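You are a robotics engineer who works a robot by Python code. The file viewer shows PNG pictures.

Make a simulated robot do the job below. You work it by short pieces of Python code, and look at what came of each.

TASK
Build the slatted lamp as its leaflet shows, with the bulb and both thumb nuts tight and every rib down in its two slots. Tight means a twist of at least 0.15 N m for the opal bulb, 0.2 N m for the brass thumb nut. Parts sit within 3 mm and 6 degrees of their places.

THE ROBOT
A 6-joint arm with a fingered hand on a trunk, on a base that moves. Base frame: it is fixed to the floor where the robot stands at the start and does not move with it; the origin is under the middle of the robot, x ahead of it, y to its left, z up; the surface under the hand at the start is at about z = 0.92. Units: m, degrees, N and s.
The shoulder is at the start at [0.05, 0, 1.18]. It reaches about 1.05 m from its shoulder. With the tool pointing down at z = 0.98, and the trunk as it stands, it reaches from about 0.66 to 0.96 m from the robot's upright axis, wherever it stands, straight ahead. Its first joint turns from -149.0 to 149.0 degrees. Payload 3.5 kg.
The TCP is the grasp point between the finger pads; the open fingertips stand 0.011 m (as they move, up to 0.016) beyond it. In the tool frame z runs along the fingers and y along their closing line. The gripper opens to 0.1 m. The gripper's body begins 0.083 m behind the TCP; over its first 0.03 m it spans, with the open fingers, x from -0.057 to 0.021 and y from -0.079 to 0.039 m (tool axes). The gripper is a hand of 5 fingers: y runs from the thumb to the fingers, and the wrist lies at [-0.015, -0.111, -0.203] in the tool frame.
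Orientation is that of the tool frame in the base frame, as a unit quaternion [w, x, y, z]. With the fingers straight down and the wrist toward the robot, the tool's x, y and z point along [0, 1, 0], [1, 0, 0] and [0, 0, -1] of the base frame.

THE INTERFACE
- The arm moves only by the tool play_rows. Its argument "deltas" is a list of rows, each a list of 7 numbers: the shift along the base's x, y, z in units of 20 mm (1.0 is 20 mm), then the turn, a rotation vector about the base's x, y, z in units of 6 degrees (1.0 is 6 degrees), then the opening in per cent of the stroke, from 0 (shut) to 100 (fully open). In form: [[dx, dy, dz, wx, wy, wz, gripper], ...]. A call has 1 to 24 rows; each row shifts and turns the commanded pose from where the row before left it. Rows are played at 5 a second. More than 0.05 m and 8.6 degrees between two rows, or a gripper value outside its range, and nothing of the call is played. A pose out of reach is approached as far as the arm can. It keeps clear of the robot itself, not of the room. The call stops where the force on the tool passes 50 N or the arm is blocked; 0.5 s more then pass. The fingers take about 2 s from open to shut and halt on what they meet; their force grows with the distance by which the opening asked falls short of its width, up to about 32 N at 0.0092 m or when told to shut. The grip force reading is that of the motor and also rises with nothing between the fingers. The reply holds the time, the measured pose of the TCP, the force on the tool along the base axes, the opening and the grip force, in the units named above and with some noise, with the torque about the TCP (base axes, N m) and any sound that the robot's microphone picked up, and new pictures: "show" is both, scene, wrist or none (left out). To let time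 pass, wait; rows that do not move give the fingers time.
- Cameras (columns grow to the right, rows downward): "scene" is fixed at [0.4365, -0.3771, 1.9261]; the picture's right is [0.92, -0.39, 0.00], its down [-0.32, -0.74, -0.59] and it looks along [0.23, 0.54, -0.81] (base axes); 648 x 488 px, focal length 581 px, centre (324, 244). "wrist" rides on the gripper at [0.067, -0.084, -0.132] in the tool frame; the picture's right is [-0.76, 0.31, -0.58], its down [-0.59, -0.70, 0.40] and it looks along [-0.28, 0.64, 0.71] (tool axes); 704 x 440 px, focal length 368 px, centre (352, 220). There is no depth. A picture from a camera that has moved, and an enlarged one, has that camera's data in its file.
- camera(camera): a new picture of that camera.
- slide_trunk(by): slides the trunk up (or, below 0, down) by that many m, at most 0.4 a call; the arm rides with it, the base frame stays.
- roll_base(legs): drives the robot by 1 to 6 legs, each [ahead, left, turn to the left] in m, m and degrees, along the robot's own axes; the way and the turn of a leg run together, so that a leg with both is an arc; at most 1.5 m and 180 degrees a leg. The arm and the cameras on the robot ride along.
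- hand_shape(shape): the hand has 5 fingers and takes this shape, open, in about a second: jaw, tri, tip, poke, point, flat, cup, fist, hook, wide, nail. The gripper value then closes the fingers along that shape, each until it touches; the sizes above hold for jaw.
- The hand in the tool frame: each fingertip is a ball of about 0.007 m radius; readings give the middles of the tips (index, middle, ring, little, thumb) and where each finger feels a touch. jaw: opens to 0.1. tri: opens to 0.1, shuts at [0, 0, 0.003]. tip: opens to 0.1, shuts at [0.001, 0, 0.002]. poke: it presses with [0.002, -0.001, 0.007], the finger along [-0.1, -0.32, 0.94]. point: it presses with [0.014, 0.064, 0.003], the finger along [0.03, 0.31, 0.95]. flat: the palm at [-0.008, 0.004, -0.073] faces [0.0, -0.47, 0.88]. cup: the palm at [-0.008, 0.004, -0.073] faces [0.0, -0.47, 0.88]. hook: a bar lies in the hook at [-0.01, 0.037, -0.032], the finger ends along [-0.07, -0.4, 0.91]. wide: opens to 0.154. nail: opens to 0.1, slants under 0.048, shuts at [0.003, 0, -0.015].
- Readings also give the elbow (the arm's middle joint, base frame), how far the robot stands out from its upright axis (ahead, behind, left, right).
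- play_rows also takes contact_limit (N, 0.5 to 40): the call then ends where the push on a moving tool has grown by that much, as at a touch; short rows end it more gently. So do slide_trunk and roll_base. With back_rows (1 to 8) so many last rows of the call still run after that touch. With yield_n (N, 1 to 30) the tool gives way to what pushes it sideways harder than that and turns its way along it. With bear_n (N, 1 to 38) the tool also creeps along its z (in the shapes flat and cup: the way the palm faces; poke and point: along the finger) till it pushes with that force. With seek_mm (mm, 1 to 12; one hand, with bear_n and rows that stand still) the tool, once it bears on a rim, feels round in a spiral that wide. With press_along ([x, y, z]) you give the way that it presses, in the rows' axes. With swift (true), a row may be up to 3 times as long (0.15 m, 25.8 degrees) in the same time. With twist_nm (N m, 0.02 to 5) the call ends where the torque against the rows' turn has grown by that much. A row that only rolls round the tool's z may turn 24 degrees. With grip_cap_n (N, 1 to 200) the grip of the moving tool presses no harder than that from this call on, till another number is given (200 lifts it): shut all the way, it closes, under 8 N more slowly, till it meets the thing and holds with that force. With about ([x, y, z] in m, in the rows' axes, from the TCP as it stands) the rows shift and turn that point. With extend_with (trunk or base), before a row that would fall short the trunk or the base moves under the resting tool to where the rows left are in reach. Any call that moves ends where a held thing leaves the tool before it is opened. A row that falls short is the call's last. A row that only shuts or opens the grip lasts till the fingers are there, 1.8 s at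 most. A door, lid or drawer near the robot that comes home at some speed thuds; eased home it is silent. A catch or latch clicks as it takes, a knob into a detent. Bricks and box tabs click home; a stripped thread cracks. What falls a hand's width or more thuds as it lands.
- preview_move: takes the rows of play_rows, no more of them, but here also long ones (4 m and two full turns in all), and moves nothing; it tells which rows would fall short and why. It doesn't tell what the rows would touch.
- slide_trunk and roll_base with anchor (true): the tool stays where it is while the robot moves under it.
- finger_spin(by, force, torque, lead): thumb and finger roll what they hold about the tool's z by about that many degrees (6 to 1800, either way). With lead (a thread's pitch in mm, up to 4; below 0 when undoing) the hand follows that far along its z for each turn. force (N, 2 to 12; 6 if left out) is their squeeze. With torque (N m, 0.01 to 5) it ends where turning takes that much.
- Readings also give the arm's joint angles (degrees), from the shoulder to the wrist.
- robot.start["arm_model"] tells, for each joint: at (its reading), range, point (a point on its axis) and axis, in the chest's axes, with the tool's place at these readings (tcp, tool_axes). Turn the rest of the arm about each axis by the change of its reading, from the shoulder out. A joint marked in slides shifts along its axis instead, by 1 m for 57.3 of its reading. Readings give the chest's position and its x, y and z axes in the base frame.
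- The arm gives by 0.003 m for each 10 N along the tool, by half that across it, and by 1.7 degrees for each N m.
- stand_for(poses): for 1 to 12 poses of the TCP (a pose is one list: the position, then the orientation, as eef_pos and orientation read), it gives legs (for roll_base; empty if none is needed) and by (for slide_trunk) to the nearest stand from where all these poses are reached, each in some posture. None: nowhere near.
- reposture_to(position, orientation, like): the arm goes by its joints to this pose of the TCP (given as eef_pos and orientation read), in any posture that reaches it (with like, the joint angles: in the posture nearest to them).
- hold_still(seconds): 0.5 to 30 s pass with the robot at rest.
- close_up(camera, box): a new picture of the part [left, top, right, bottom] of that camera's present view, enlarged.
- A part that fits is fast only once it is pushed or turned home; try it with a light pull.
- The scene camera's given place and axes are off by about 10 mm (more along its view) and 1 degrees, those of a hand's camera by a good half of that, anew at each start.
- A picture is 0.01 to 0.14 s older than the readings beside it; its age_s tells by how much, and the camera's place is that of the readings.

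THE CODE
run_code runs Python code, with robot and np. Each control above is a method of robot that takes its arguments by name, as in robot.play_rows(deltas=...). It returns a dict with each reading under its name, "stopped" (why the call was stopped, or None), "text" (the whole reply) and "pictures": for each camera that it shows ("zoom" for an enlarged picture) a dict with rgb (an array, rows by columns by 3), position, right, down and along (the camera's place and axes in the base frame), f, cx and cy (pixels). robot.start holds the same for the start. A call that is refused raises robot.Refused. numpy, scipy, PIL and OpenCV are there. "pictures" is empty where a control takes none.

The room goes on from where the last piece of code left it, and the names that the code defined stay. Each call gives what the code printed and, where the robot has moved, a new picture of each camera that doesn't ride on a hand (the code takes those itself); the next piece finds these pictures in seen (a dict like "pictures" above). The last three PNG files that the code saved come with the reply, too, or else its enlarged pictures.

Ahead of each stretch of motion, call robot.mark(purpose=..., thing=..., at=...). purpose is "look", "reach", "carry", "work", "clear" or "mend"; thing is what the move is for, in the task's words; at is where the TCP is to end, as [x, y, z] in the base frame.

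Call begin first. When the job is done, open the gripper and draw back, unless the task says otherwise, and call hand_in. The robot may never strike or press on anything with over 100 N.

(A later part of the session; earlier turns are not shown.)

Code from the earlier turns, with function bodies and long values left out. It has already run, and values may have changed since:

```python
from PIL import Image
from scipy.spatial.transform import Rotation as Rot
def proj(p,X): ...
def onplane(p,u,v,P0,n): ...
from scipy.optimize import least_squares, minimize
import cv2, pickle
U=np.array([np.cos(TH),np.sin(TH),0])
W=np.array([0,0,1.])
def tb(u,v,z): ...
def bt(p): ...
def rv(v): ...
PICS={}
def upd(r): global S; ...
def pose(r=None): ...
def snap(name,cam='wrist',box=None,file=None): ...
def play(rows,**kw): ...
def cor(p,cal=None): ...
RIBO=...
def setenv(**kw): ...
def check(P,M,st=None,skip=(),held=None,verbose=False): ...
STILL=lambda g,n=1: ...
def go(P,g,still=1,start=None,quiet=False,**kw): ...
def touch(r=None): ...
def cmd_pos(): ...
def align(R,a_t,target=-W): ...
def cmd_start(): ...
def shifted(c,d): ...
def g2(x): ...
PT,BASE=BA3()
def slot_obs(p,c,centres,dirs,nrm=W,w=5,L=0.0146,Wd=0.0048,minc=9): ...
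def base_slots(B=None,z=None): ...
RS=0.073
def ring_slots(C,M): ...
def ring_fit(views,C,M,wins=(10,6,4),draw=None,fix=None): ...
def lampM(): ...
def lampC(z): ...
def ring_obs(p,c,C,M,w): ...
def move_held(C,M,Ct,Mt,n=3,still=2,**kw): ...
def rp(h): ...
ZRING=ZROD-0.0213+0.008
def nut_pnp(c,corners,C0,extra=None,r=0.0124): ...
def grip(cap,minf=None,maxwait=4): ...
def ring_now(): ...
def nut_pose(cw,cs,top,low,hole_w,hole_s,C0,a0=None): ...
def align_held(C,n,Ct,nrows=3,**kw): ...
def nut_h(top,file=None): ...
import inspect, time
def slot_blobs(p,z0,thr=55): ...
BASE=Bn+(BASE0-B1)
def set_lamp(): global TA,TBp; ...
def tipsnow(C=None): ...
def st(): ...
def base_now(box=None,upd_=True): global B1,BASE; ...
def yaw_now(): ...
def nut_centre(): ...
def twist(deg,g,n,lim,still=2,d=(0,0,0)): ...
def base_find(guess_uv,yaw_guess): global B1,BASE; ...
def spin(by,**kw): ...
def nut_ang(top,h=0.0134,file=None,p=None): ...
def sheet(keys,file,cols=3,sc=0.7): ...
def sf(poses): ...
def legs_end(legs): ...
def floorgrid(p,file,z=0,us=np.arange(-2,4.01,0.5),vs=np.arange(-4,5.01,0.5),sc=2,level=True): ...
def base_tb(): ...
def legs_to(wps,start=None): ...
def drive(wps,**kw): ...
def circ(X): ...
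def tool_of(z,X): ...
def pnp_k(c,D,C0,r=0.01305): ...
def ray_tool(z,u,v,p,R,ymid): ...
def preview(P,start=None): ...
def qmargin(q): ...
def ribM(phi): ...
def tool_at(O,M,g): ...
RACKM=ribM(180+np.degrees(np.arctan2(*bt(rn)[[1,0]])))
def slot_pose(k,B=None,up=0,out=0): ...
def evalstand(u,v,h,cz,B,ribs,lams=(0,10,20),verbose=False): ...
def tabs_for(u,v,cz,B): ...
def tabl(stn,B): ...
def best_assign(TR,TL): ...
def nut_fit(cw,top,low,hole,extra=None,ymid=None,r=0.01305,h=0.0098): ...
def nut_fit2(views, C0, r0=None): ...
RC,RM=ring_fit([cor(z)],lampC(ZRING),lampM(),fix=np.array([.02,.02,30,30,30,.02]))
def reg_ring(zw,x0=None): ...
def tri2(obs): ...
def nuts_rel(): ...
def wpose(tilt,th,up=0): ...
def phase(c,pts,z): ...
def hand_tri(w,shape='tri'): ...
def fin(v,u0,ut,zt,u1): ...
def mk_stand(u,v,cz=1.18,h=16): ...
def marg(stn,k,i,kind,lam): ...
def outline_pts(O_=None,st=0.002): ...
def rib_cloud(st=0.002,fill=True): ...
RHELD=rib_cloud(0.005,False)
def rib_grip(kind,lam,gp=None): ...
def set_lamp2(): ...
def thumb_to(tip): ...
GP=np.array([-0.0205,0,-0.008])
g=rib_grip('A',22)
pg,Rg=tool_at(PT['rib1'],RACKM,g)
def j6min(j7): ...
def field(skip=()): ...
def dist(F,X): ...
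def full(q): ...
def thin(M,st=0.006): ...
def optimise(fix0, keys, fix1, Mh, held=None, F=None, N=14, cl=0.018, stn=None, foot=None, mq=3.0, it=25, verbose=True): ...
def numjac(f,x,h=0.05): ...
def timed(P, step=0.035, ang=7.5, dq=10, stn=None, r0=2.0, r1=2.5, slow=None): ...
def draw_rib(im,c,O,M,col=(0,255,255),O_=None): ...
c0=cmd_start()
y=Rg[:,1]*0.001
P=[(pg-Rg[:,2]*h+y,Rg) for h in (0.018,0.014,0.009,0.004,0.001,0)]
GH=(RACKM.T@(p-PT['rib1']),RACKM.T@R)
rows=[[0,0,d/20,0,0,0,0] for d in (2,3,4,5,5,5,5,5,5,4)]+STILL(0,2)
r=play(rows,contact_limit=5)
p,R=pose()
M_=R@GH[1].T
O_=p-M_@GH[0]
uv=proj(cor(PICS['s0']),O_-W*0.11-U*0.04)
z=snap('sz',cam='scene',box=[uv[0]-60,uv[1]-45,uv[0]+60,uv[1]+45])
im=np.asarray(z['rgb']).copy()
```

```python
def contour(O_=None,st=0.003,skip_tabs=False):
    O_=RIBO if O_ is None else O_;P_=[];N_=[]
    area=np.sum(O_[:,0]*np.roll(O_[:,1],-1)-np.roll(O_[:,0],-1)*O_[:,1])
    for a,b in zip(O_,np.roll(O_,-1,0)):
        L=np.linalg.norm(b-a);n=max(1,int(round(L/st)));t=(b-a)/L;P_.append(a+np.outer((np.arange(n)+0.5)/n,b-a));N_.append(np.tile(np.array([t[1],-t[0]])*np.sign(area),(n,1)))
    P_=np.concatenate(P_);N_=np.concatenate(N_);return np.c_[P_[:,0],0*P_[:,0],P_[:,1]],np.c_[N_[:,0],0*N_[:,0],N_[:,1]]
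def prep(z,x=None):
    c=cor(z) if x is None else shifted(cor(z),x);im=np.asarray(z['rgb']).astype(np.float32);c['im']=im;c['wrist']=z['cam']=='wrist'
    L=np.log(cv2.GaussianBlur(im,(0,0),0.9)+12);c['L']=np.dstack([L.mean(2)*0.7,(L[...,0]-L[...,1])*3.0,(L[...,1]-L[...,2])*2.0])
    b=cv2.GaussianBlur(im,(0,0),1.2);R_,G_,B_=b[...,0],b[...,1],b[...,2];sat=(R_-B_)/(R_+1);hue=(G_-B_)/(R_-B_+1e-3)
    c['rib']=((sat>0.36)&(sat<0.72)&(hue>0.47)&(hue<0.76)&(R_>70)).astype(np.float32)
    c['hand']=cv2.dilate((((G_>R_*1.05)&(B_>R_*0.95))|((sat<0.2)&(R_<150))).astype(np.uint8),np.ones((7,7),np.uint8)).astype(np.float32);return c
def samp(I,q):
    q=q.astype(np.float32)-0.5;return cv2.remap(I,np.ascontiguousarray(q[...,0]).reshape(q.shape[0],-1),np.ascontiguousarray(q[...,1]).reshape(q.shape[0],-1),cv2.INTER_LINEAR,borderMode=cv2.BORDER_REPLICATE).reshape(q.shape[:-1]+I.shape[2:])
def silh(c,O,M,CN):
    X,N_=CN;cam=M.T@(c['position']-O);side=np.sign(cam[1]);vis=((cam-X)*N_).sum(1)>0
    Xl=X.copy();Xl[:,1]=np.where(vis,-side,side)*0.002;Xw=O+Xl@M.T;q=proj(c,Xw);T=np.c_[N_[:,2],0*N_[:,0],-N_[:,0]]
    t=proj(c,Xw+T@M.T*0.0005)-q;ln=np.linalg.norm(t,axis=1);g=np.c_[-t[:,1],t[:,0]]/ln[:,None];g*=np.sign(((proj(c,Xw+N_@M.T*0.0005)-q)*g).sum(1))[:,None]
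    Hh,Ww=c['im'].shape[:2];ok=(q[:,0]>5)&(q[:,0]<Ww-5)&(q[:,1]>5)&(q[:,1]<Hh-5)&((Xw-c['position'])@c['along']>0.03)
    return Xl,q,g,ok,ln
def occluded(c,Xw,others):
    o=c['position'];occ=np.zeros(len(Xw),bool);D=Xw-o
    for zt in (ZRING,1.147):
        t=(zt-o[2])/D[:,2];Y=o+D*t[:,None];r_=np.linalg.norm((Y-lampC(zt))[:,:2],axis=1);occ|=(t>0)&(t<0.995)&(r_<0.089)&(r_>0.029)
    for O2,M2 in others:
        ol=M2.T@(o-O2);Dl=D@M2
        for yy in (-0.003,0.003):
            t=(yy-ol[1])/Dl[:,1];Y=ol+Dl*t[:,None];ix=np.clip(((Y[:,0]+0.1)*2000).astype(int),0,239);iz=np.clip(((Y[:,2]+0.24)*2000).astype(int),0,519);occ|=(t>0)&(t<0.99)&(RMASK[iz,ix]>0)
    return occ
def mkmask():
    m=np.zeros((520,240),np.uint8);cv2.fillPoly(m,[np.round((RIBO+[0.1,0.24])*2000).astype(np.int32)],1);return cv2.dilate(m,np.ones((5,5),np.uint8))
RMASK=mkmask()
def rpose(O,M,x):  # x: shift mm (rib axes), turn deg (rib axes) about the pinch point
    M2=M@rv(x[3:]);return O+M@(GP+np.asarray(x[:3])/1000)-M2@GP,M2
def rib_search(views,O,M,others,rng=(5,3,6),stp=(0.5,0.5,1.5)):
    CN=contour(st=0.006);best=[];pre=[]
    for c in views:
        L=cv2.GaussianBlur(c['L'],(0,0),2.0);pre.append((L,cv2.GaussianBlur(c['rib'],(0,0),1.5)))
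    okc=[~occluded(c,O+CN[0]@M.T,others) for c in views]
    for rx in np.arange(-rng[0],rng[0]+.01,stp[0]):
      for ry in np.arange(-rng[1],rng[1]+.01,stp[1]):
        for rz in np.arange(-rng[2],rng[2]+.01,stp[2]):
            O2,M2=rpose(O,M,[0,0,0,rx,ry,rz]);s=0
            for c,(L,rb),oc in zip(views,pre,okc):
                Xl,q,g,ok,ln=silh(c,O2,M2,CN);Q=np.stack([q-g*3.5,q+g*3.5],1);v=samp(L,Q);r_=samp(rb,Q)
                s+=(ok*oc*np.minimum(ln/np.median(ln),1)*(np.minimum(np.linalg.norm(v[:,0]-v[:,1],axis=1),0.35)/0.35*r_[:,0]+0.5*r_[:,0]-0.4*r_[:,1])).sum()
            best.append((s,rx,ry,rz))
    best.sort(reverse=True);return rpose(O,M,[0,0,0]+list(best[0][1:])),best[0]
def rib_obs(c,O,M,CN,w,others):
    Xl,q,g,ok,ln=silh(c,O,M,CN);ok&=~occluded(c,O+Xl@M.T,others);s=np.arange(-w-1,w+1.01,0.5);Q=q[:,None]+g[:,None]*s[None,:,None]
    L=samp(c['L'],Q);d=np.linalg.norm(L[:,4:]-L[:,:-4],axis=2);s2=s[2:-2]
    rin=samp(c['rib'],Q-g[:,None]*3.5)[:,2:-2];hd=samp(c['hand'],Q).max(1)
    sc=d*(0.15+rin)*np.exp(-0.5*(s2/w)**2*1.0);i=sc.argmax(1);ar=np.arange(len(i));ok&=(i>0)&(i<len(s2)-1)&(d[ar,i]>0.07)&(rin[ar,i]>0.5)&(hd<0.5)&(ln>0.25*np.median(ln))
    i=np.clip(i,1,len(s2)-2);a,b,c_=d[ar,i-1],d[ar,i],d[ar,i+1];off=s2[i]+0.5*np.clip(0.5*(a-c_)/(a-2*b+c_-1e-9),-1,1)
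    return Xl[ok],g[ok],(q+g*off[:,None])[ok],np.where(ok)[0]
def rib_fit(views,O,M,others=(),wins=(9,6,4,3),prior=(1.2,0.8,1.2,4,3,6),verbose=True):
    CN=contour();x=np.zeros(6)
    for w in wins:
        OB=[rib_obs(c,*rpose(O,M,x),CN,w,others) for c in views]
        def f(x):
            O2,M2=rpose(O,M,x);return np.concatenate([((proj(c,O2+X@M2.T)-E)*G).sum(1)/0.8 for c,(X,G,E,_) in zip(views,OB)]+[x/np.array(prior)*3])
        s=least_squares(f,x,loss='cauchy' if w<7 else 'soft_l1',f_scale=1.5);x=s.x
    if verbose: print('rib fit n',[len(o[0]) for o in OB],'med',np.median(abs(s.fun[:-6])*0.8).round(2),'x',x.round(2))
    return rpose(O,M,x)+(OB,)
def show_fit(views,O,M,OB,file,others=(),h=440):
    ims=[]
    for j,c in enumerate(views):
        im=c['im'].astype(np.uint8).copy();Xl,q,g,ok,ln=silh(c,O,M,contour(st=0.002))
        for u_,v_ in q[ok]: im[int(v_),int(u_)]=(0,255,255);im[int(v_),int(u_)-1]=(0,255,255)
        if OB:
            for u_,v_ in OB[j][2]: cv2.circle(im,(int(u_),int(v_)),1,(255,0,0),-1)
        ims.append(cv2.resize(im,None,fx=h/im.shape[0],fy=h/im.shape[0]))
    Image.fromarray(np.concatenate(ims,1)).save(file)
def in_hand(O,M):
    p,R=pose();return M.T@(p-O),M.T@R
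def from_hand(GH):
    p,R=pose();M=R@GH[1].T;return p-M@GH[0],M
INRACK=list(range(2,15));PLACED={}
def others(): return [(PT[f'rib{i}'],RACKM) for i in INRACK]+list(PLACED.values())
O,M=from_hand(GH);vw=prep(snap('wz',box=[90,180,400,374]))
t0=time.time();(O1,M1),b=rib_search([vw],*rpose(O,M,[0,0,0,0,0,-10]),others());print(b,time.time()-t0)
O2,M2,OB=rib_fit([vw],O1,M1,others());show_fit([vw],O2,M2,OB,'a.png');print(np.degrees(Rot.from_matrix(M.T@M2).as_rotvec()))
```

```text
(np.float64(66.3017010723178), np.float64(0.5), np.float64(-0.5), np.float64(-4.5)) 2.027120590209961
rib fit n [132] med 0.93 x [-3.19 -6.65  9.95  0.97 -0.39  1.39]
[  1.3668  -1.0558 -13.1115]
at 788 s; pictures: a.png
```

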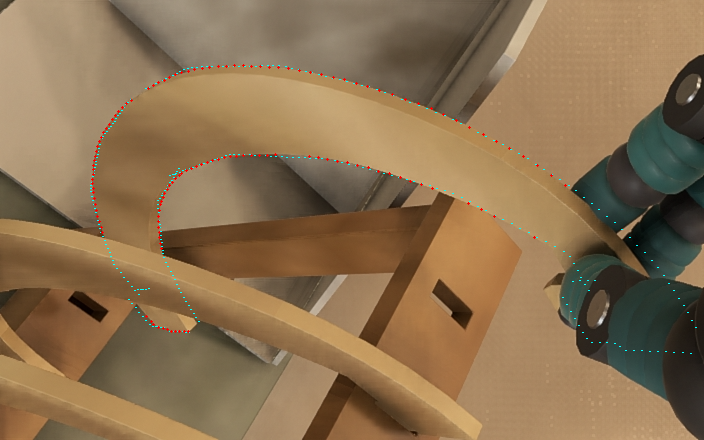

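```python
O2,M2=rpose(O,M,[0,0.5,0,0.8,-0.7,-13.5]);GH=in_hand(O2,M2);setenv(rib1=None)
def held_pts(GH): return (RHELD-GH[0])@GH[1]
def foot_pt(GH): return (np.array([-0.009,0,-0.222])-GH[0])@GH[1]
def ribat(u,v,up,phi): return tb(u,v,1.1731+up),ribM(phi)
F=field();c0=cmd_start();p,R=c0
fix0=[c0,(p+tb(-0.025,-0.001,0.008),R),(p+tb(-0.05,-0.002,0.012),R)]
tgt=[tool_at(*slot_pose(3,None,0.032,0.025),GH),tool_at(*slot_pose(3,None,0.024,0.008),GH)]
keys=[tool_at(*ribat(0.84,0.16,0.05,140),GH),tool_at(*ribat(0.82,0.32,0.04,110),GH),tool_at(*ribat(0.75,0.45,0.035,110),GH)]
Pw,Q,cst=optimise(fix0,keys,tgt,hand_tri(0.004),held_pts(GH),F,N=12,foot=foot_pt(GH),cl=0.022)
P=timed(Pw,step=0.03,ang=7);Qs,Cl=check(P,hand_tri(0.004),held=held_pts(GH));print([round(qmargin(q)) for q in Qs]);print([(int(c[0]*1000),c[1],c[2]) for c in Cl]);print(preview(P[:24],c0)['text'][:100])
for p_,R_ in P[::2]:
    M_=R_@GH[1].T;print(bt(p_-M_@GH[0]),'phi',round(np.degrees(np.arctan2(*bt(-M_[:,0])[[1,0]]))),'foot',bt(p_+R_@foot_pt(GH)))
```

```text
opt cost 13.1 clear mm [9, 16, 20, 24, 39, 52, 53, 44, 30, 25, 22, 21, 23, 22, 23, 22, 14]
n 22 qmin [-33.5 106.4   2.4 -29.6 -89.7 -97.9] qmax [ 21.1 111.7  12.5  38.9 -70.9  11.3] dq 9.8 clear (0.0109, 'rack', 'held') at 0
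[6, 5, 4, 4, 5, 7, 13, 17, 18, 18, 19, 20, 20, 21, 21, 21, 20, 19, 17, 13, 10, 9]
[(10, 'rack', 'held'), (17, 'rack', 'held'), (21, 'rib2', 'held'), (25, 'rib2', 'held'), (31, 'rib2', 'held'), (43, 'rib2', 'held'), (52, 'leaflet', 'f11'), (53, 'leaflet', 'f11'), (49, 'ring', 'held'), (35, 'ring', 'held'), (27, 'ring', 'held'), (23, 'ring', 'held'), (23, 'ring', 'held'), (23, 'ring', 'held'), (22, 'ring', 'held'), (22, 'base', 'held'), (21, 'base', 'held'), (21, 'base', 'held'), (22, 'base', 'held'), (22, 'base', 'held'), (15, 'base', 'held'), (13, 'base', 'held')]
every row is in reach
fingertips at the last pose, as now bent (base frame): [[0.553, 0.59, 1.186], 
[0.9575 0.137  1.2186] phi 167 foot [0.9518 0.1418 0.9966]
[0.9085 0.1352 1.2287] phi 165 foot [0.9035 0.1398 1.0066]
[0.8743 0.1469 1.2303] phi 151 foot [0.8729 0.151  1.0081]
[0.8515 0.1672 1.2268] phi 137 foot [0.847  0.1742 1.0048]
[0.8411 0.2085 1.2183] phi 125 foot [0.828  0.2182 0.9967]
[0.8325 0.2651 1.2121] phi 116 foot [0.8206 0.2759 0.9905]
[0.8178 0.3221 1.2088] phi 111 foot [0.8108 0.3339 0.987 ]
[0.7916 0.3754 1.2066] phi 110 foot [0.7862 0.3862 0.9847]
[0.75   0.4176 1.205 ] phi 109 foot [0.7418 0.4249 0.9831]
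[0.6961 0.4437 1.2056] phi 106 foot [0.6884 0.4502 0.9837]
[0.663  0.434  1.1991] phi 103 foot [0.6609 0.4428 0.9771]
at 788 s; pictures: scene
```

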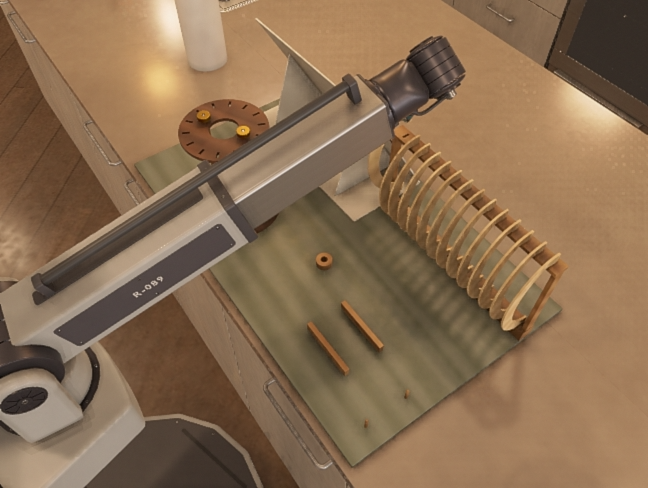

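```python
r=go(P,0,still=2,start=c0);st();touch()
z=snap('w',file='w.png');O,M=from_hand(GH)
zw=snap('wz',box=[90,180,400,374]);im=np.asarray(zw['rgb']).copy();draw_rib(im,cor(zw),O,M);Image.fromarray(im).save('a.png')
uv=proj(cor(PICS['s0']),O-W*0.11-M[:,0]*0.03);z=snap('sz',cam='scene',box=[uv[0]-90,uv[1]-68,uv[0]+90,uv[1]+68]);im=np.asarray(z['rgb']).copy();draw_rib(im,cor(z),O,M);Image.fromarray(im).save('b.png')
```

```text
t 793.1 stop None at [0.6577 0.4493 1.191 ] err mm [-0.6  0.4 -1. ] deg [ 0.12  0.08 -0.14] F [ 0.5 -0.2 -0.3] w 0.0049 gf 8.1
t 793.1 None at [0.6577 0.4493 1.191 ] F [ 0.   0.2 -0.1] T [-0.01 -0.01 -0.02] w 0.0049 gf 8.1 ['touch: [[0.0106, 0.0049, 0.001], [-0.0069, 0.001, 0.0032], -, -, [-0.0009, -0.0009, 0.0023]]']
['mean force: [-0.01, 0.16, -0.08]', 'ft_torque: [-0.01, -0.01, -0.02]', 'fingertips: [[0.008, 0.0102, 0.0031], [-0.0088, 0.006, 0.0041], [-0.0227, -0.0191, -0.0551], [-0.0319, -0.017, -0.0623], [0.0, -0.0075, 0.0018]]', 'touch: [[0.0106, 0.0049, 0.001], [-0.0069, 0.001, 0.0032], -, -, [-0.0009, -0.0009, 0.0023]]']
at 793 s; pictures: scene, w.png, a.png, b.png
```

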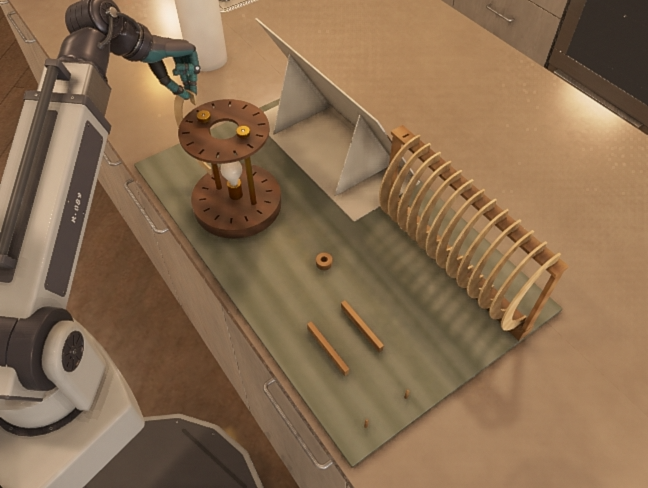

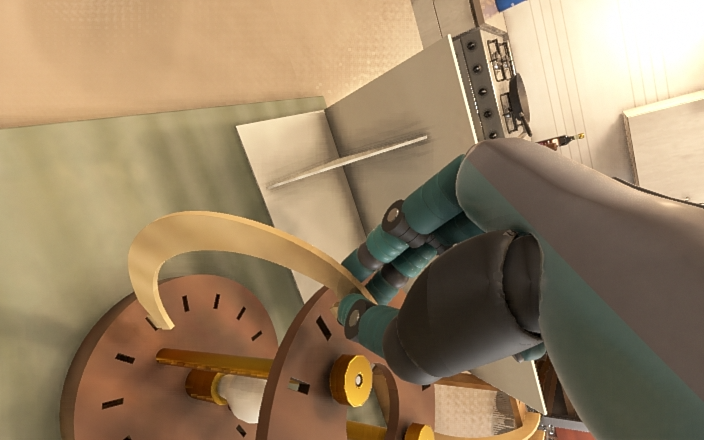

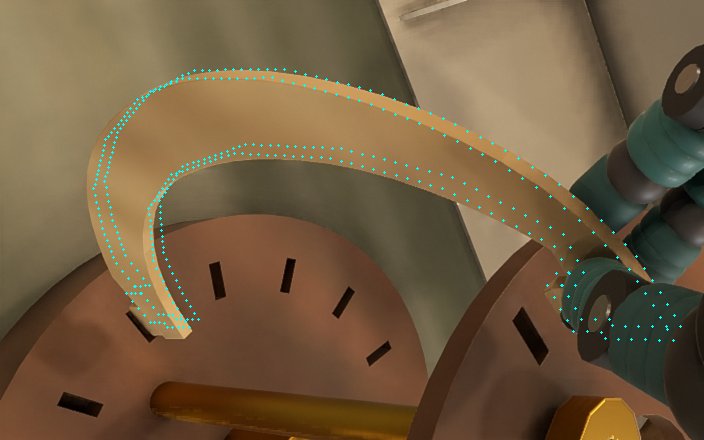

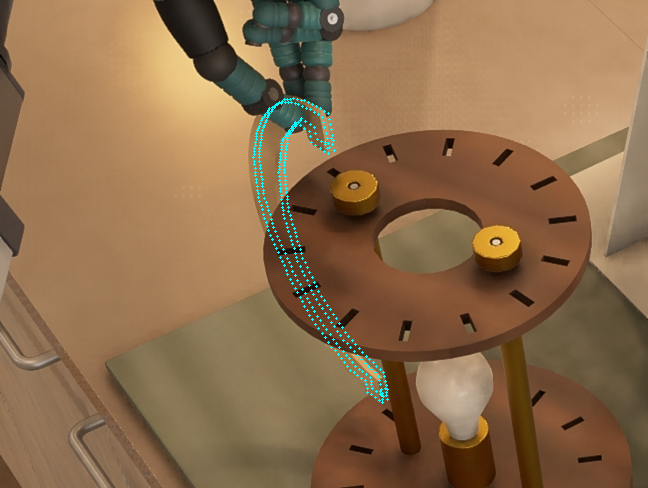

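```python
def zoom_at(name,cam,X,w,ref=None):
    c0_=cor(PICS['s0']) if cam=='scene' else cor(snap('_w'));uv=proj(c0_,X);h=w*(0.75 if cam=='scene' else 0.625);Wd,Hh=(648,488) if cam=='scene' else (704,440)
    x0=np.clip(uv[0]-w/2,0,Wd-w);y0=np.clip(uv[1]-h/2,0,Hh-h);return snap(name,cam=cam,box=[x0,y0,x0+w,y0+h])
Xt=O+M@np.array([-0.012,0,-0.018]);Xf=O+M@np.array([-0.012,0,-0.213])
a=zoom_at('st','scene',Xt,36);b=zoom_at('sf','scene',Xf,36);c_=zoom_at('wt','wrist',Xt,72);d=zoom_at('wf','wrist',Xf,64)
Image.fromarray(np.concatenate([a['rgb'],b['rgb']],1)).save('a.png');Image.fromarray(np.concatenate([c_['rgb'],d['rgb']],1)).save('b.png')
```

```text
at 793 s; pictures: a.png, b.png
```

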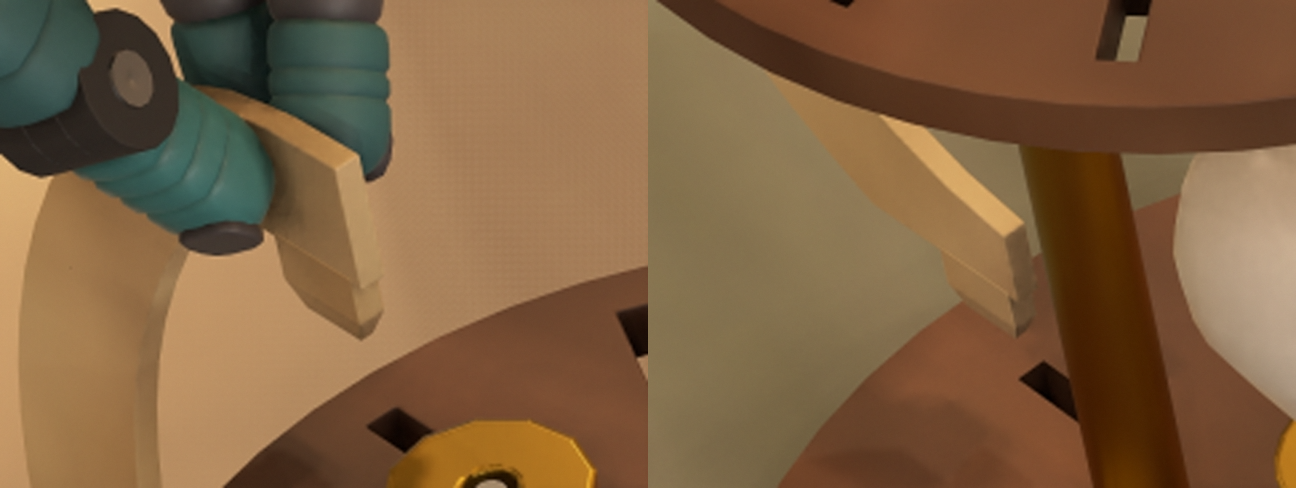

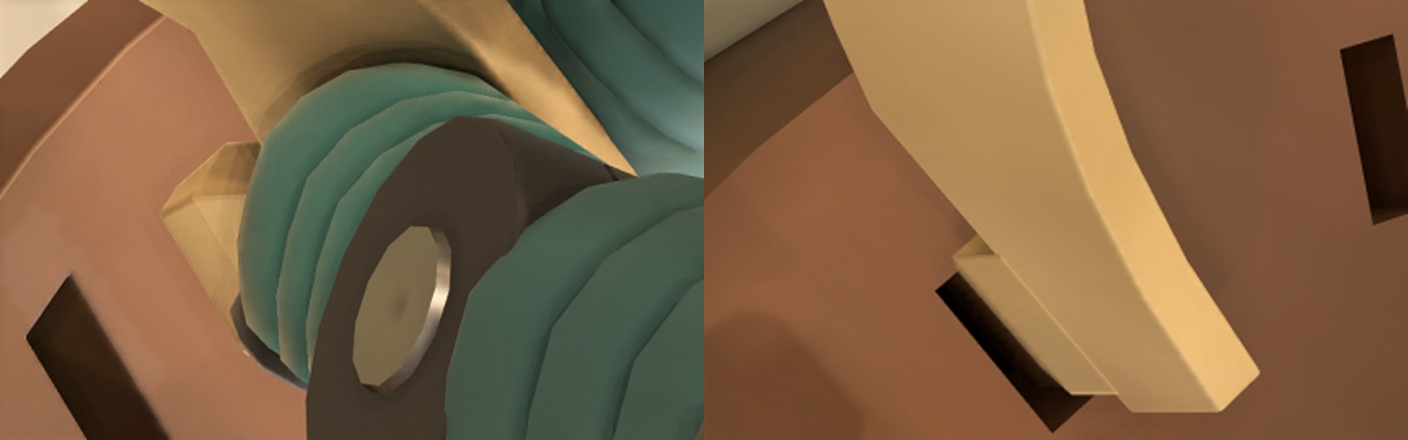

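```python
base_now()
def ring_now():
    global RC,RM
    uv=proj(cor(PICS['s0']),lampC(ZRING));z=snap('rs',cam='scene',box=[uv[0]-54,uv[1]-40,uv[0]+54,uv[1]+41]);RC,RM=ring_fit([cor(z)],lampC(ZRING),lampM(),fix=np.array([.02,.02,30,30,30,.02]))
    print('ring off',(bt(RC-lampC(ZRING))*1000).round(2),'yaw',np.degrees(Rot.from_matrix(RM@lampM().T).as_rotvec())[2].round(2))
ring_now()
def reg_lamp(zs,x0=None,wins=(14,9,6,4),verbose=True,sp=2.0,sr=0.25):
    x=np.zeros(6) if x0 is None else x0.copy();cs_=[cor(z) for z in zs]
    for w in wins:
        OO=[]
        for z,c0_ in zip(zs,cs_):
            c=shifted(c0_,x);k=min(1.6,max(0.6,c['f']/1100))
            o1=ring_obs(z,c,RC,RM,w*k);o2=slot_obs(z,c,*base_slots(),w=w*k*0.7)
            if o2: o2=[o for o,h in zip(o2,occluded(c,np.array([o[0] for o in o2]),[])) if not h]
            if o1 or o2: O_=o1+o2;OO.append((c0_,np.array([o[0] for o in O_]),np.array([o[1] for o in O_]),np.array([o[2] for o in O_]),k,len(o1),len(o2)))
        if not OO: print('no obs');return x
        s=least_squares(lambda x:np.concatenate([((proj(shifted(c0_,x),X)-E_)*G_).sum(1)/(0.7*k) for c0_,X,G_,E_,k,_,_ in OO]+[x[:3]/sp*2,x[3:]/sr*2]),x,loss='soft_l1');x=s.x
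    if verbose: print('reg n',[(o[5],o[6]) for o in OO],'shift',bt(x[:3]).round(2),'rot',bt(x[3:]).round(2),'med',np.median(abs(s.fun[:-6])).round(2))
    return x
zb=snap('wb',box=[60,270,300,420],file='a.png');zr=snap('wr',box=[250,290,490,440],file='b.png')
xr=reg_lamp([zb,zr])
```

```text
base [681.63 358.6  961.32  73.01  26.16] 108 0.25
ring fit n [152] med 0.15
ring off [-0.83 -1.25 -0.  ] yaw -0.08
reg n [(0, 60), (25, 10)] shift [0.22 0.04 1.32] rot [0.18 0.04 0.04] med 0.49
at 793 s; pictures: a.png, b.png
```

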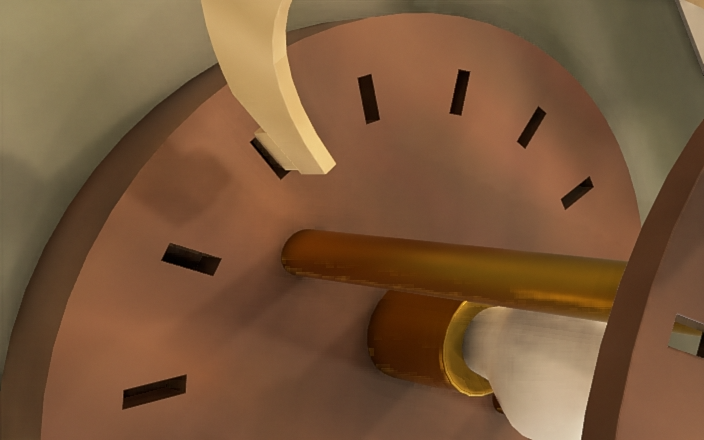

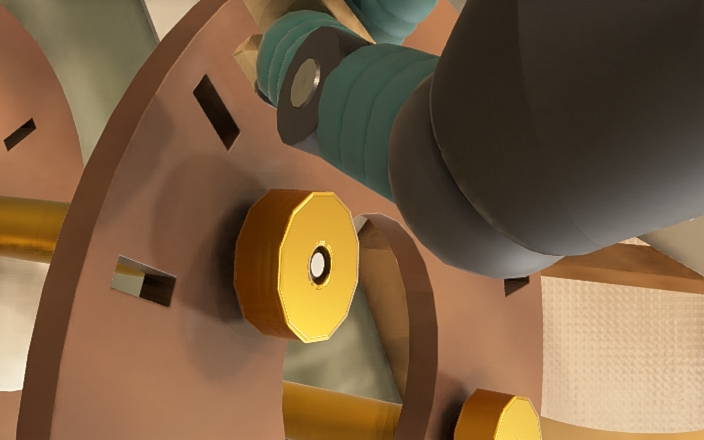

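```python
ZRING=1.1541;ring_now();xr=reg_lamp([zb,zr],xr)
CS={k:cor(PICS[k]) for k in('st','sf')};CS.update({k:shifted(cor(PICS[k]),xr) for k in('wt','wf')})
def pts(d):
    h,f,t1,t2,xi,xo,c,cy,cz,L=d
    return {'P1':(0,-2,0),'P1f':(0,2,0),'P2':(0,-2,-h),'P3':(xi-c,-2+cy,-h-t1),'P4':(xo+c,-2+cy,-h-t1),'P5':(xo,-2,-h-t1+cz),'P6':(xo,-2,-h),'P7':(0,-2,-h-L+f),'P7f':(0,2,-h-L+f),'P8':(0,-2,-h-L),'P9':(xi-c,-2+cy,-h-L-t2),'P10':(xo+c,-2+cy,-h-L-t2),'P11':(xo,-2,-h-L-t2+cz),'P12':(xi,-2,-h-L-t2+cz),'P13':(xo,-2,-h-L),'P14':(xi,-2,-h-L)}
OBS=[('P1','st',336,169),('P1f','st',359,153),('P2','st',361,291),('P3','st',363,339),('P4','st',305,308),('P4','wt',161,213),('P5','st',285,280),('P5','wt',194,196),('P6','st',276,240),('P7','sf',358,238),('P7','wf',516,411),('P7f','sf',375,221),('P7f','wf',556,372),('P8','sf',369,300),('P8','wf',428,411),('P9','sf',371,337),('P10','sf',313,297),('P11','sf',299,274),('P11','wf',251,257),('P12','wf',368,394),('P12','sf',370,322),('P13','sf',296,250),('P13','wf',293,254),('P14','wf',412,393)]
d0=np.array([18,12,10,10,-2,-16,1.2,1,3,193.])
def f(x):
    O2,M2=rpose(O,M,x[:6]);Pn=pts(x[6:]);return np.concatenate([(proj(CS[v],O2+M2@np.array(Pn[k])/1000)-[a,b])/3 for k,v,a,b in OBS]+[(x[6:]-d0)/np.array([5,9,5,5,3,3,2,1,3,2])])
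s=least_squares(f,np.r_[np.zeros(6),d0],loss='soft_l1');print(s.x[:6].round(2),dict(zip('h f t1 t2 xi xo c cy cz L'.split(),s.x[6:].round(2))));print((s.fun[:48].reshape(-1,2)*3).round(0).tolist())
OK_,MK_=rpose(O,M,s.x[:6]);DIM=s.x[6:]
```

```text
ring fit n [151] med 0.24
ring off [-0.4 -0.2  0. ] yaw -0.09
reg n [(0, 60), (25, 10)] shift [ 1.07  1.63 -0.46] rot [-0.17  0.09  0.05] med 0.51
[-2.46 -0.37  0.16 -0.76 -1.1   1.13] {'h': np.float64(18.27), 'f': np.float64(12.26), 't1': np.float64(9.66), 't2': np.float64(9.53), 'xi': np.float64(-1.85), 'xo': np.float64(-15.75), 'c': np.float64(1.58), 'cy': np.float64(0.83), 'cz': np.float64(3.61), 'L': np.float64(192.86)}
[[-1.0, -0.0], [1.0, 0.0], [1.0, 1.0], [-1.0, 2.0], [-1.0, -3.0], [-0.0, -1.0], [0.0, -1.0], [-1.0, 2.0], [0.0, -1.0], [-3.0, -0.0], [-1.0, 1.0], [1.0, 1.0], [2.0, -2.0], [-0.0, 1.0], [-0.0, 0.0], [-4.0, -1.0], [2.0, 3.0], [-0.0, 6.0], [2.0, -1.0], [4.0, -1.0], [-4.0, 4.0], [-4.0, -1.0], [-0.0, 0.0], [0.0, 0.0]]
at 793 s; pictures: 1180_zoom.png
```

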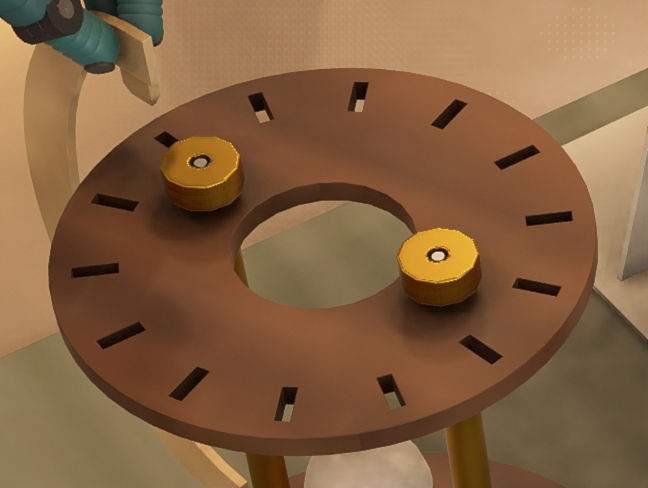

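```python
RIBO_OLD=RIBO.copy()
views=[prep(snap('wz1',box=[115,200,275,340][:2]+[339,340]),xr),prep(snap('wz2',box=[210,195,386,305]),xr)]
vs=prep(zoom_at('sz1','scene',OK_+MK_@np.array([-0.04,0,-0.045]),72))
CN=contour(st=0.002);PP=[]
for c in views+[vs]:
    X,G_,E_,idx=rib_obs(c,OK_,MK_,CN,16,[])
    for Xl,e,i in zip(X,E_,idx):
        Y=MK_.T@(onplane(c,e[0],e[1],OK_+MK_[:,1]*Xl[1],MK_[:,1])-OK_);PP.append((Y[0]*1000,Y[2]*1000,i,c['wrist']))
PP=np.array(PP,float)
im=np.full((1000,520,3),255,np.uint8);tp=lambda x,z:(int(460+x*4),int(30-z*4))
for x in range(-100,11,10): cv2.line(im,tp(x,5),tp(x,-235),(225,225,225),1);cv2.putText(im,str(x),tp(x-3,3),0,0.3,(0,0,0))
for z_ in range(0,-231,-10): cv2.line(im,tp(-100,z_),tp(10,z_),(225,225,225),1);cv2.putText(im,str(z_),tp(-112,z_),0,0.3,(0,0,0))
cv2.polylines(im,[np.array([tp(*q) for q in RIBO*1000])],True,(0,160,0),1)
for x,z_,i,wv in PP: cv2.circle(im,tp(x,z_),1,(255,0,0) if wv else (0,0,255),-1)
Image.fromarray(im).save('a.png')
```

```text
at 793 s; pictures: a.png
```

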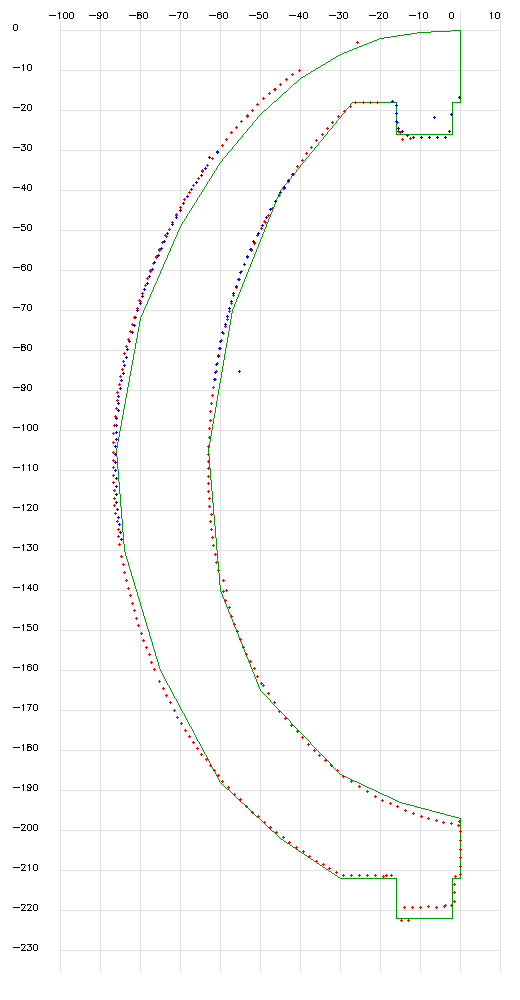

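```python
from scipy.interpolate import UnivariateSpline
cx_,cz_=10,-107;ang=np.degrees(np.arctan2(PP[:,1]-cz_,-(PP[:,0]-cx_)));rad=np.hypot(PP[:,0]-cx_,PP[:,1]-cz_)
def fitarc(m,extra,a0,a1,n):
    A=np.r_[ang[m],[np.degrees(np.arctan2(z_-cz_,cx_-x)) for x,z_ in extra]];Rr=np.r_[rad[m],[np.hypot(x-cx_,z_-cz_) for x,z_ in extra]];w=np.r_[np.ones(m.sum()),np.ones(len(extra))*3]
    for _ in range(3):
        co=np.polynomial.chebyshev.chebfit(A/90,Rr,7,w=w);res=Rr-np.polynomial.chebyshev.chebval(A/90,co);w=w*(abs(res)<max(0.5,2.5*np.median(abs(res))))
    print('res',np.median(abs(res)).round(2));a=np.linspace(a0,a1,n);r_=np.polynomial.chebyshev.chebval(a/90,co);return np.c_[cx_-r_*np.cos(np.radians(a)),cz_+r_*np.sin(np.radians(a))]
aof=lambda x,z_:np.degrees(np.arctan2(z_-cz_,cx_-x))
mo=(PP[:,0]<-24)&(PP[:,1]>-210.5)&(rad>93)&~((PP[:,1]<-15)&(PP[:,0]>-36)&(PP[:,1]>-100))
mi=(rad<94)&(PP[:,1]<-19.5)&(PP[:,1]>-199.5)&((PP[:,0]<-27)|((PP[:,1]<-150)&(PP[:,0]<-0.8)))&(rad>70)
outer=fitarc(mo,[(0,0),(-9,-0.2),(-17,-1.3),(-29.5,-211.1)],aof(0,0),aof(-29.5,-211.1),30);inner=fitarc(mi,[(0,-198.8),(-27,-18.2)],aof(0,-198.8),aof(-27,-18.2),26)
outer[0]=[0,0];outer[-1,1]=-211.1;inner[0,0]=0;inner[-1,1]=-18.2
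tab=lambda z0:[(-15.8,z0),(-15.8,z0-6),(-14.3,z0-9.6),(-3.3,z0-9.6),(-1.8,z0-6),(-1.8,z0),(0,z0)]
RIBO=np.r_[outer,tab(-211.1),inner,tab(-18.2)]/1000;print((RIBO*1000).round(1).tolist())
RMASK=mkmask();RCL=rib_cloud();RHELD=rib_cloud(0.005,False)
for i in INRACK: setenv(**{f'rib{i}':PT[f'rib{i}']+RCL@RACKM.T})
_silh=silh
def silh(c,O,M,CN):
    X,N_=CN;cam=M.T@(c['position']-O);side=np.sign(cam[1]);vis=((cam-X)*N_).sum(1)>0
    dz=np.where(X[:,2]<-0.1,-0.2171-X[:,2],np.where((X[:,0]>-0.017)&(X[:,2]>-0.04),-0.0242-X[:,2],-1));hw=0.002-0.00095*np.clip(dz/0.0036,0,1)
    Xl=X.copy();Xl[:,1]=np.where(vis,-side,side)*hw;Xw=O+Xl@M.T;q=proj(c,Xw);T=np.c_[N_[:,2],0*N_[:,0],-N_[:,0]]
    t=proj(c,Xw+T@M.T*0.0005)-q;ln=np.linalg.norm(t,axis=1);g=np.c_[-t[:,1],t[:,0]]/ln[:,None];g*=np.sign(((proj(c,Xw+N_@M.T*0.0005)-q)*g).sum(1))[:,None]
    Hh,Ww=c['im'].shape[:2];ok=(q[:,0]>5)&(q[:,0]<Ww-5)&(q[:,1]>5)&(q[:,1]<Hh-5)&((Xw-c['position'])@c['along']>0.03)
    return Xl,q,g,ok,ln
TT=np.array([-0.0088,0,-0.0278]);TF=np.array([-0.0088,0,-0.2207])
def seat(k,up=0,out=0):
    phi=BASE[4]+k*360/14;M=ribM(phi);top=RC-(RM@rv([0,0,k*360/14])[:,0])*-RS;top=np.r_[top[:2],ZRING];bot=base_slots()[0][k%14]
    ez=top-bot;ez/=np.linalg.norm(ez);M=align(M,np.array([0,0,1.]),ez);return top-M@np.array([-0.0088,0,-0.0182])+ez*up-M[:,0]*out,M
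def slot_pose(k,B=None,up=0,out=0): return seat(k,up,out)
def errs(k,O,M):
    Os,Ms=seat(k);a=Ms.T@(O+M@TT-Os)-TT;b=Ms.T@(O+M@TF-Os)-TF;yaw=np.degrees(Rot.from_matrix(Ms.T@M).as_rotvec())[2]
    print('top (in,side,up)',(a*1000).round(1),'foot',(b*1000).round(1),'yaw',round(yaw,1));return a*1000,b*1000,yaw
errs(3,OK_,MK_)
vv=[prep(PICS['wz'],xr)];O3,M3,OB=rib_fit(vv,O,M,[],wins=(14,9,6,4));errs(3,O3,M3)
vv=views+[prep(PICS['wf'],xr),prep(PICS['st']),prep(PICS['sf']),vs];O3,M3,OB=rib_fit(vv,O3,M3,[],wins=(9,6));errs(3,O3,M3);show_fit(vv[2:5],O3,M3,OB[2:5],'a.png')
```

```text
res 0.18
res 0.07
[[0.0, 0.0], [-10.1, -0.1], [-20.1, -1.8], [-29.7, -5.1], [-38.6, -9.8], [-46.8, -15.7], [-54.1, -22.5], [-60.5, -30.0], [-66.1, -38.0], [-70.9, -46.2], [-75.0, -54.7], [-78.4, -63.3], [-81.1, -72.0], [-83.3, -80.8], [-84.9, -89.6], [-86.0, -98.5], [-86.5, -107.4], [-86.4, -116.4], [-85.7, -125.3], [-84.3, -134.3], [-82.2, -143.2], [-79.4, -152.1], [-75.9, -160.8], [-71.6, -169.4], [-66.6, -177.7], [-60.8, -185.6], [-54.2, -193.2], [-46.8, -200.1], [-38.6, -206.2], [-29.5, -211.1], [-15.8, -211.1], [-15.8, -217.1], [-14.3, -220.7], [-3.3, -220.7], [-1.8, -217.1], [-1.8, -211.1], [0.0, -211.1], [0.0, -198.8], [-9.5, -196.6], [-18.4, -193.0], [-26.7, -188.1], [-34.1, -182.2], [-40.7, -175.6], [-46.3, -168.4], [-50.9, -160.8], [-54.7, -153.0], [-57.6, -145.1], [-59.8, -137.1], [-61.4, -129.2], [-62.4, -121.4], [-62.9, -113.6], [-62.9, -105.9], [-62.5, -98.2], [-61.8, -90.5], [-60.6, -82.7], [-58.9, -74.8], [-56.7, -66.8], [-53.8, -58.7], [-50.2, -50.5], [-45.8, -42.3], [-40.5, -34.1], [-34.2, -26.1], [-27.0, -18.2], [-15.8, -18.2], [-15.8, -24.2], [-14.3, -27.8], [-3.3, -27.8], [-1.8, -24.2], [-1.8, -18.2], [0.0, -18.2]]
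top (in,side,up) [-10.7  -0.5  23.8] foot [-7.3 -3.6 23.9] yaw 1.0
rib fit n [175] med 0.38 x [-2.62 -0.92  0.96 -0.73 -1.09  0.95]
top (in,side,up) [-10.8  -1.1  24.6] foot [-7.5 -4.  24.7] yaw 0.8
rib fit n [175, 55, 33, 51, 32, 68] med 0.52 x [ 0.08  0.46 -0.77 -0.03 -0.03  0.03]
top (in,side,up) [-10.7  -0.7  23.9] foot [-7.3 -3.7 23.9] yaw 0.8
at 793 s; pictures: a.png
```

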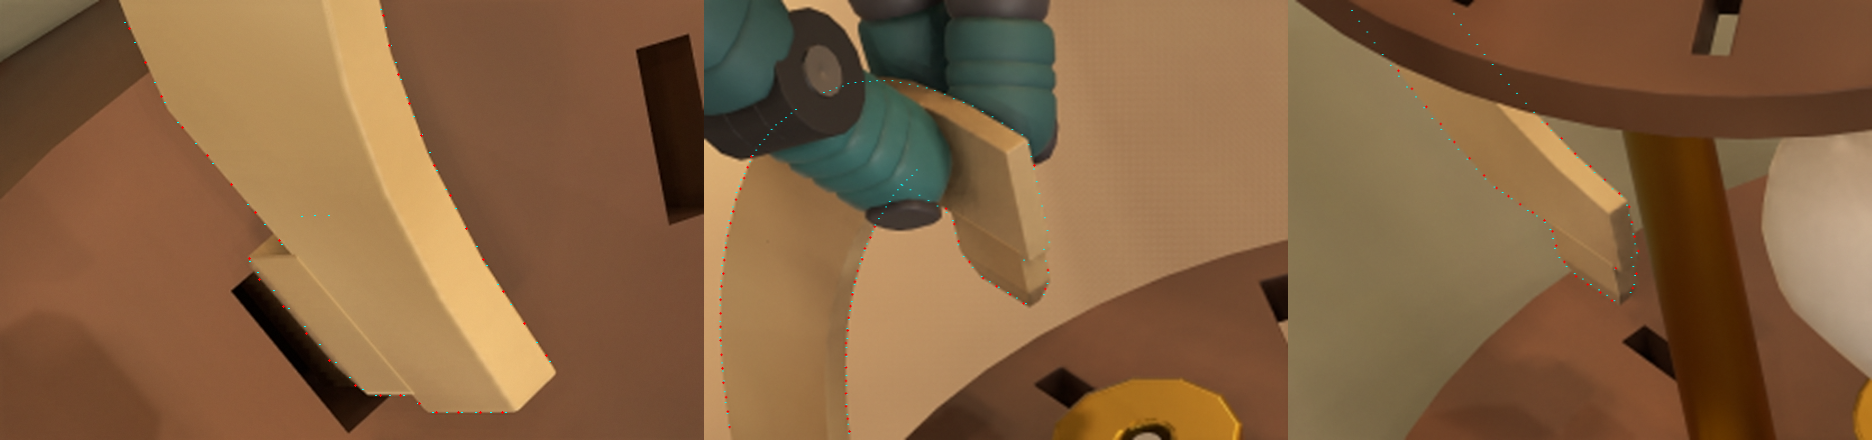

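```python
XR=xr.copy()
def boxfor(c0_,X,Wd,Hh,minw,pad=10):
    q=proj(c0_,X);lo=q.min(0)-pad;hi=q.max(0)+pad;asp=Hh/Wd;w=min(Wd,max(minw,hi[0]-lo[0],(hi[1]-lo[1])/asp));m=(lo+hi)/2
    x0=np.clip(m[0]-w/2,0,Wd-w);y0=np.clip(m[1]-w*asp/2,0,Hh-w*asp);return [x0,y0,x0+w,y0+w*asp]
def visible_slots(c,cent,oth):
    q=proj(c,cent);ok=((cent-c['position'])@c['along']>0.05)&(q[:,0]>12)&(q[:,0]<692)&(q[:,1]>12)&(q[:,1]<428)&~occluded(c,cent+W*0.0002,oth)
    hm=samp(c['hand'],q[:,None])[:,0] if False else np.zeros(len(q));return ok&~((q[:,0]>400)&(q[:,1]>140)&(q[:,1]<140+ (q[:,0]-400)*0.2+230))
def measure(k,GH_=None,search=False,file=None,reg0=None,quiet=False):
    global GH,XR,LASTV
    O,M=from_hand(GH if GH_ is None else GH_);oth=others();wf=snap('_w');cw=cor(wf);zs=[]
    Os,Ms=seat(k);bs=base_slots()[0];rs=ring_slots(RC,RM)[0];near=lambda C,X,n:C[np.argsort(np.linalg.norm(C-X,axis=1))[:n]]
    m=visible_slots(cw,bs,[])
    if m.sum()>=2: zs.append(snap('_wb',box=boxfor(cw,near(bs[m],bs[k%14],6),704,440,150,14)))
    m=visible_slots(cw,rs,[])
    if m.sum()>=1:
        zs.append(snap('_wr',box=boxfor(cw,near(rs[m],rs[k%14],3),704,440,170,22)))
        if m.sum()>4: zs.append(snap('_wr2',box=boxfor(cw,rs[m],704,440,200,22)))
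    xr=reg_lamp(zs,reg0,verbose=not quiet);XR=xr
    O=O+xr[:3]/1000+(rv(xr[3:])-np.eye(3))@(O-cw['position']);M=rv(xr[3:])@M
    e=outline_pts(st=0.004);Xr=O+np.c_[e[:,0],0*e[:,0],e[:,1]]@M.T;cwr=shifted(cw,xr);vis=~occluded(cwr,Xr,[]);cs0=cor(PICS['s0'])
    views=[prep(snap('_w1',box=boxfor(cwr,Xr[vis&(e[:,1]<-0.02)],704,440,160,18)),xr)] if (vis&(e[:,1]<-0.02)).sum()>5 else []
    if (vis&(e[:,1]<-0.19)).sum()>8: views.append(prep(snap('_w2',box=boxfor(cwr,Xr[vis&(e[:,1]<-0.17)],704,440,120,14)),xr))
    vs_=~occluded(cs0,Xr,[])
    for nm,m in (('_s1',e[:,1]>-0.11),('_s2',e[:,1]<=-0.11)):
        if (vs_&m).sum()>8: views.append(prep(snap(nm,cam='scene',box=boxfor(cs0,Xr[vs_&m],648,488,96,8))))
    if search:
        (O,M),b=rib_search([v for v in views if not(v['wrist'] and v['f']>1800)],O,M,oth,**(search if isinstance(search,dict) else {}));print('search',np.round(b,1))
    O,M,OB=rib_fit(views,O,M,oth,wins=(12,8,5,4),verbose=not quiet);LASTV=(views,O,M,OB)
    p,R=pose();pr=p+xr[:3]/1000+(rv(xr[3:])-np.eye(3))@(p-cw['position']);Rr=rv(xr[3:])@R;GH=(M.T@(pr-O),M.T@Rr)
    if file: show_fit(views,O,M,OB,file,h=400)
    return (O,M)+errs(k,O,M)+(pr,)
def correct(k,m,up,n=2,still=2,gain=1.0,g=0,**kw):
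    O,M=m[:2];Ot,Mt=seat(k,up);dR=Mt@M.T;pr=m[5];d=(Ot+dR@(pr-O)-pr)*gain;w=np.degrees(Rot.from_matrix(dR).as_rotvec())*gain
    rows=[list(map(float,np.r_[d/0.02/n,w/6/n,g]))]*n+STILL(g,still);r=play(rows,**kw);print('moved',(bt(d)*1000).round(1),bt(w).round(2),r['stopped'] or '','gf',r['grip_force'],'t',r['time']);return r
GH=in_hand(O3,M3);m=measure(3)
r=correct(3,m,0.0122,n=3);m=measure(3,file='a.png')
```

```text
reg n [(0, 60), (19, 20), (26, 0)] shift [ 1.12  1.54 -0.46] rot [-0.17  0.09  0.06] med 0.32
rib fit n [178, 98, 69, 52] med 0.46 x [ 1.05 -1.34  0.43  0.13  0.1  -0.04]
top (in,side,up) [-10.8  -0.7  23.9] foot [-7.2 -3.7 23.9] yaw 0.9
moved [  3.1 -10.8 -11.5] [ 1.24 -0.63 -0.85]  gf 8.1 t 794.2
reg n [(0, 70), (18, 20), (19, 30)] shift [1.97 2.33 0.56] rot [-0.17  0.01 -0.01] med 0.46
rib fit n [176, 97, 42, 22] med 0.45 x [-0.65 -0.05 -1.17 -0.16  0.09  0.11]
top (in,side,up) [ 1.6  1.7 12.5] foot [ 2.9  1.8 12.5] yaw 0.2
at 794 s; pictures: scene
```

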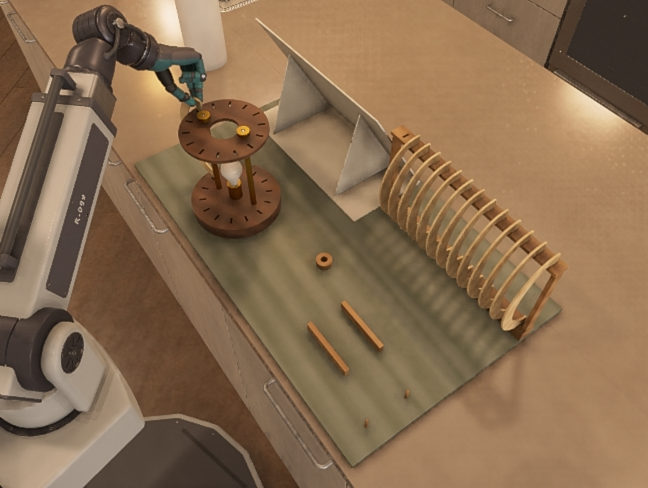

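```python
def show_fit(views,O,M,OB,file,others=(),h=400):
    ims=[]
    for j,c in enumerate(views):
        im=c['im'].astype(np.uint8).copy();Xl,q,g,ok,ln=silh(c,O,M,contour(st=0.002))
        for u_,v_ in q[ok]: im[int(v_),int(u_)]=(0,255,255);im[int(v_),int(u_)-1]=(0,255,255)
        if OB:
            for u_,v_ in OB[j][2]: cv2.circle(im,(int(u_),int(v_)),1,(255,0,0),-1)
        o=np.zeros((488,704,3),np.uint8);o[:im.shape[0],:im.shape[1]]=im[:488,:704];ims.append(o)
    if len(ims)%2: ims.append(ims[0]*0)
    Image.fromarray(np.concatenate([np.concatenate(ims[i:i+2],1) for i in range(0,len(ims),2)])).save(file)
def state(): 
    p,R=pose();print('  read',(bt(p)*1000).round(1),'cmd',(bt(cmd_pos())*1000).round(1),'true',(bt(m[5])*1000).round(1),S['joint angles'])
state();r=correct(3,m,0.0118,n=1);m=measure(3,file='b.png');state()
```

```text
read [ 661.9  436.3 1179.7] cmd [ 661.1  438.  1180.3] true [ 663.9  438.3 1180.4] [-31.3, 108.9, 0.0, 1.6, -29.3, -78.6, 11.7]
moved [-1.9  1.  -0.6] [ 0.39  0.12 -0.21]  gf 8.1 t 794.9
reg n [(0, 60), (15, 20), (15, 30)] shift [0.52 0.31 0.25] rot [-0.23 -0.    0.03] med 0.46
rib fit n [176, 96, 45, 26] med 0.43 x [-0.04  1.44  0.11 -0.06 -0.11 -0.16]
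top (in,side,up) [-0.3 -0.4 12.3] foot [-0.6 -0.  12.3] yaw -0.3
  read [ 659.6  439.  1179.7] cmd [ 659.3  439.1 1179.8] true [ 660.1  439.  1180.2] [-31.5, 109.0, 0.0, 1.6, -29.2, -78.6, 12.6]
at 795 s; pictures: scene, b.png
```

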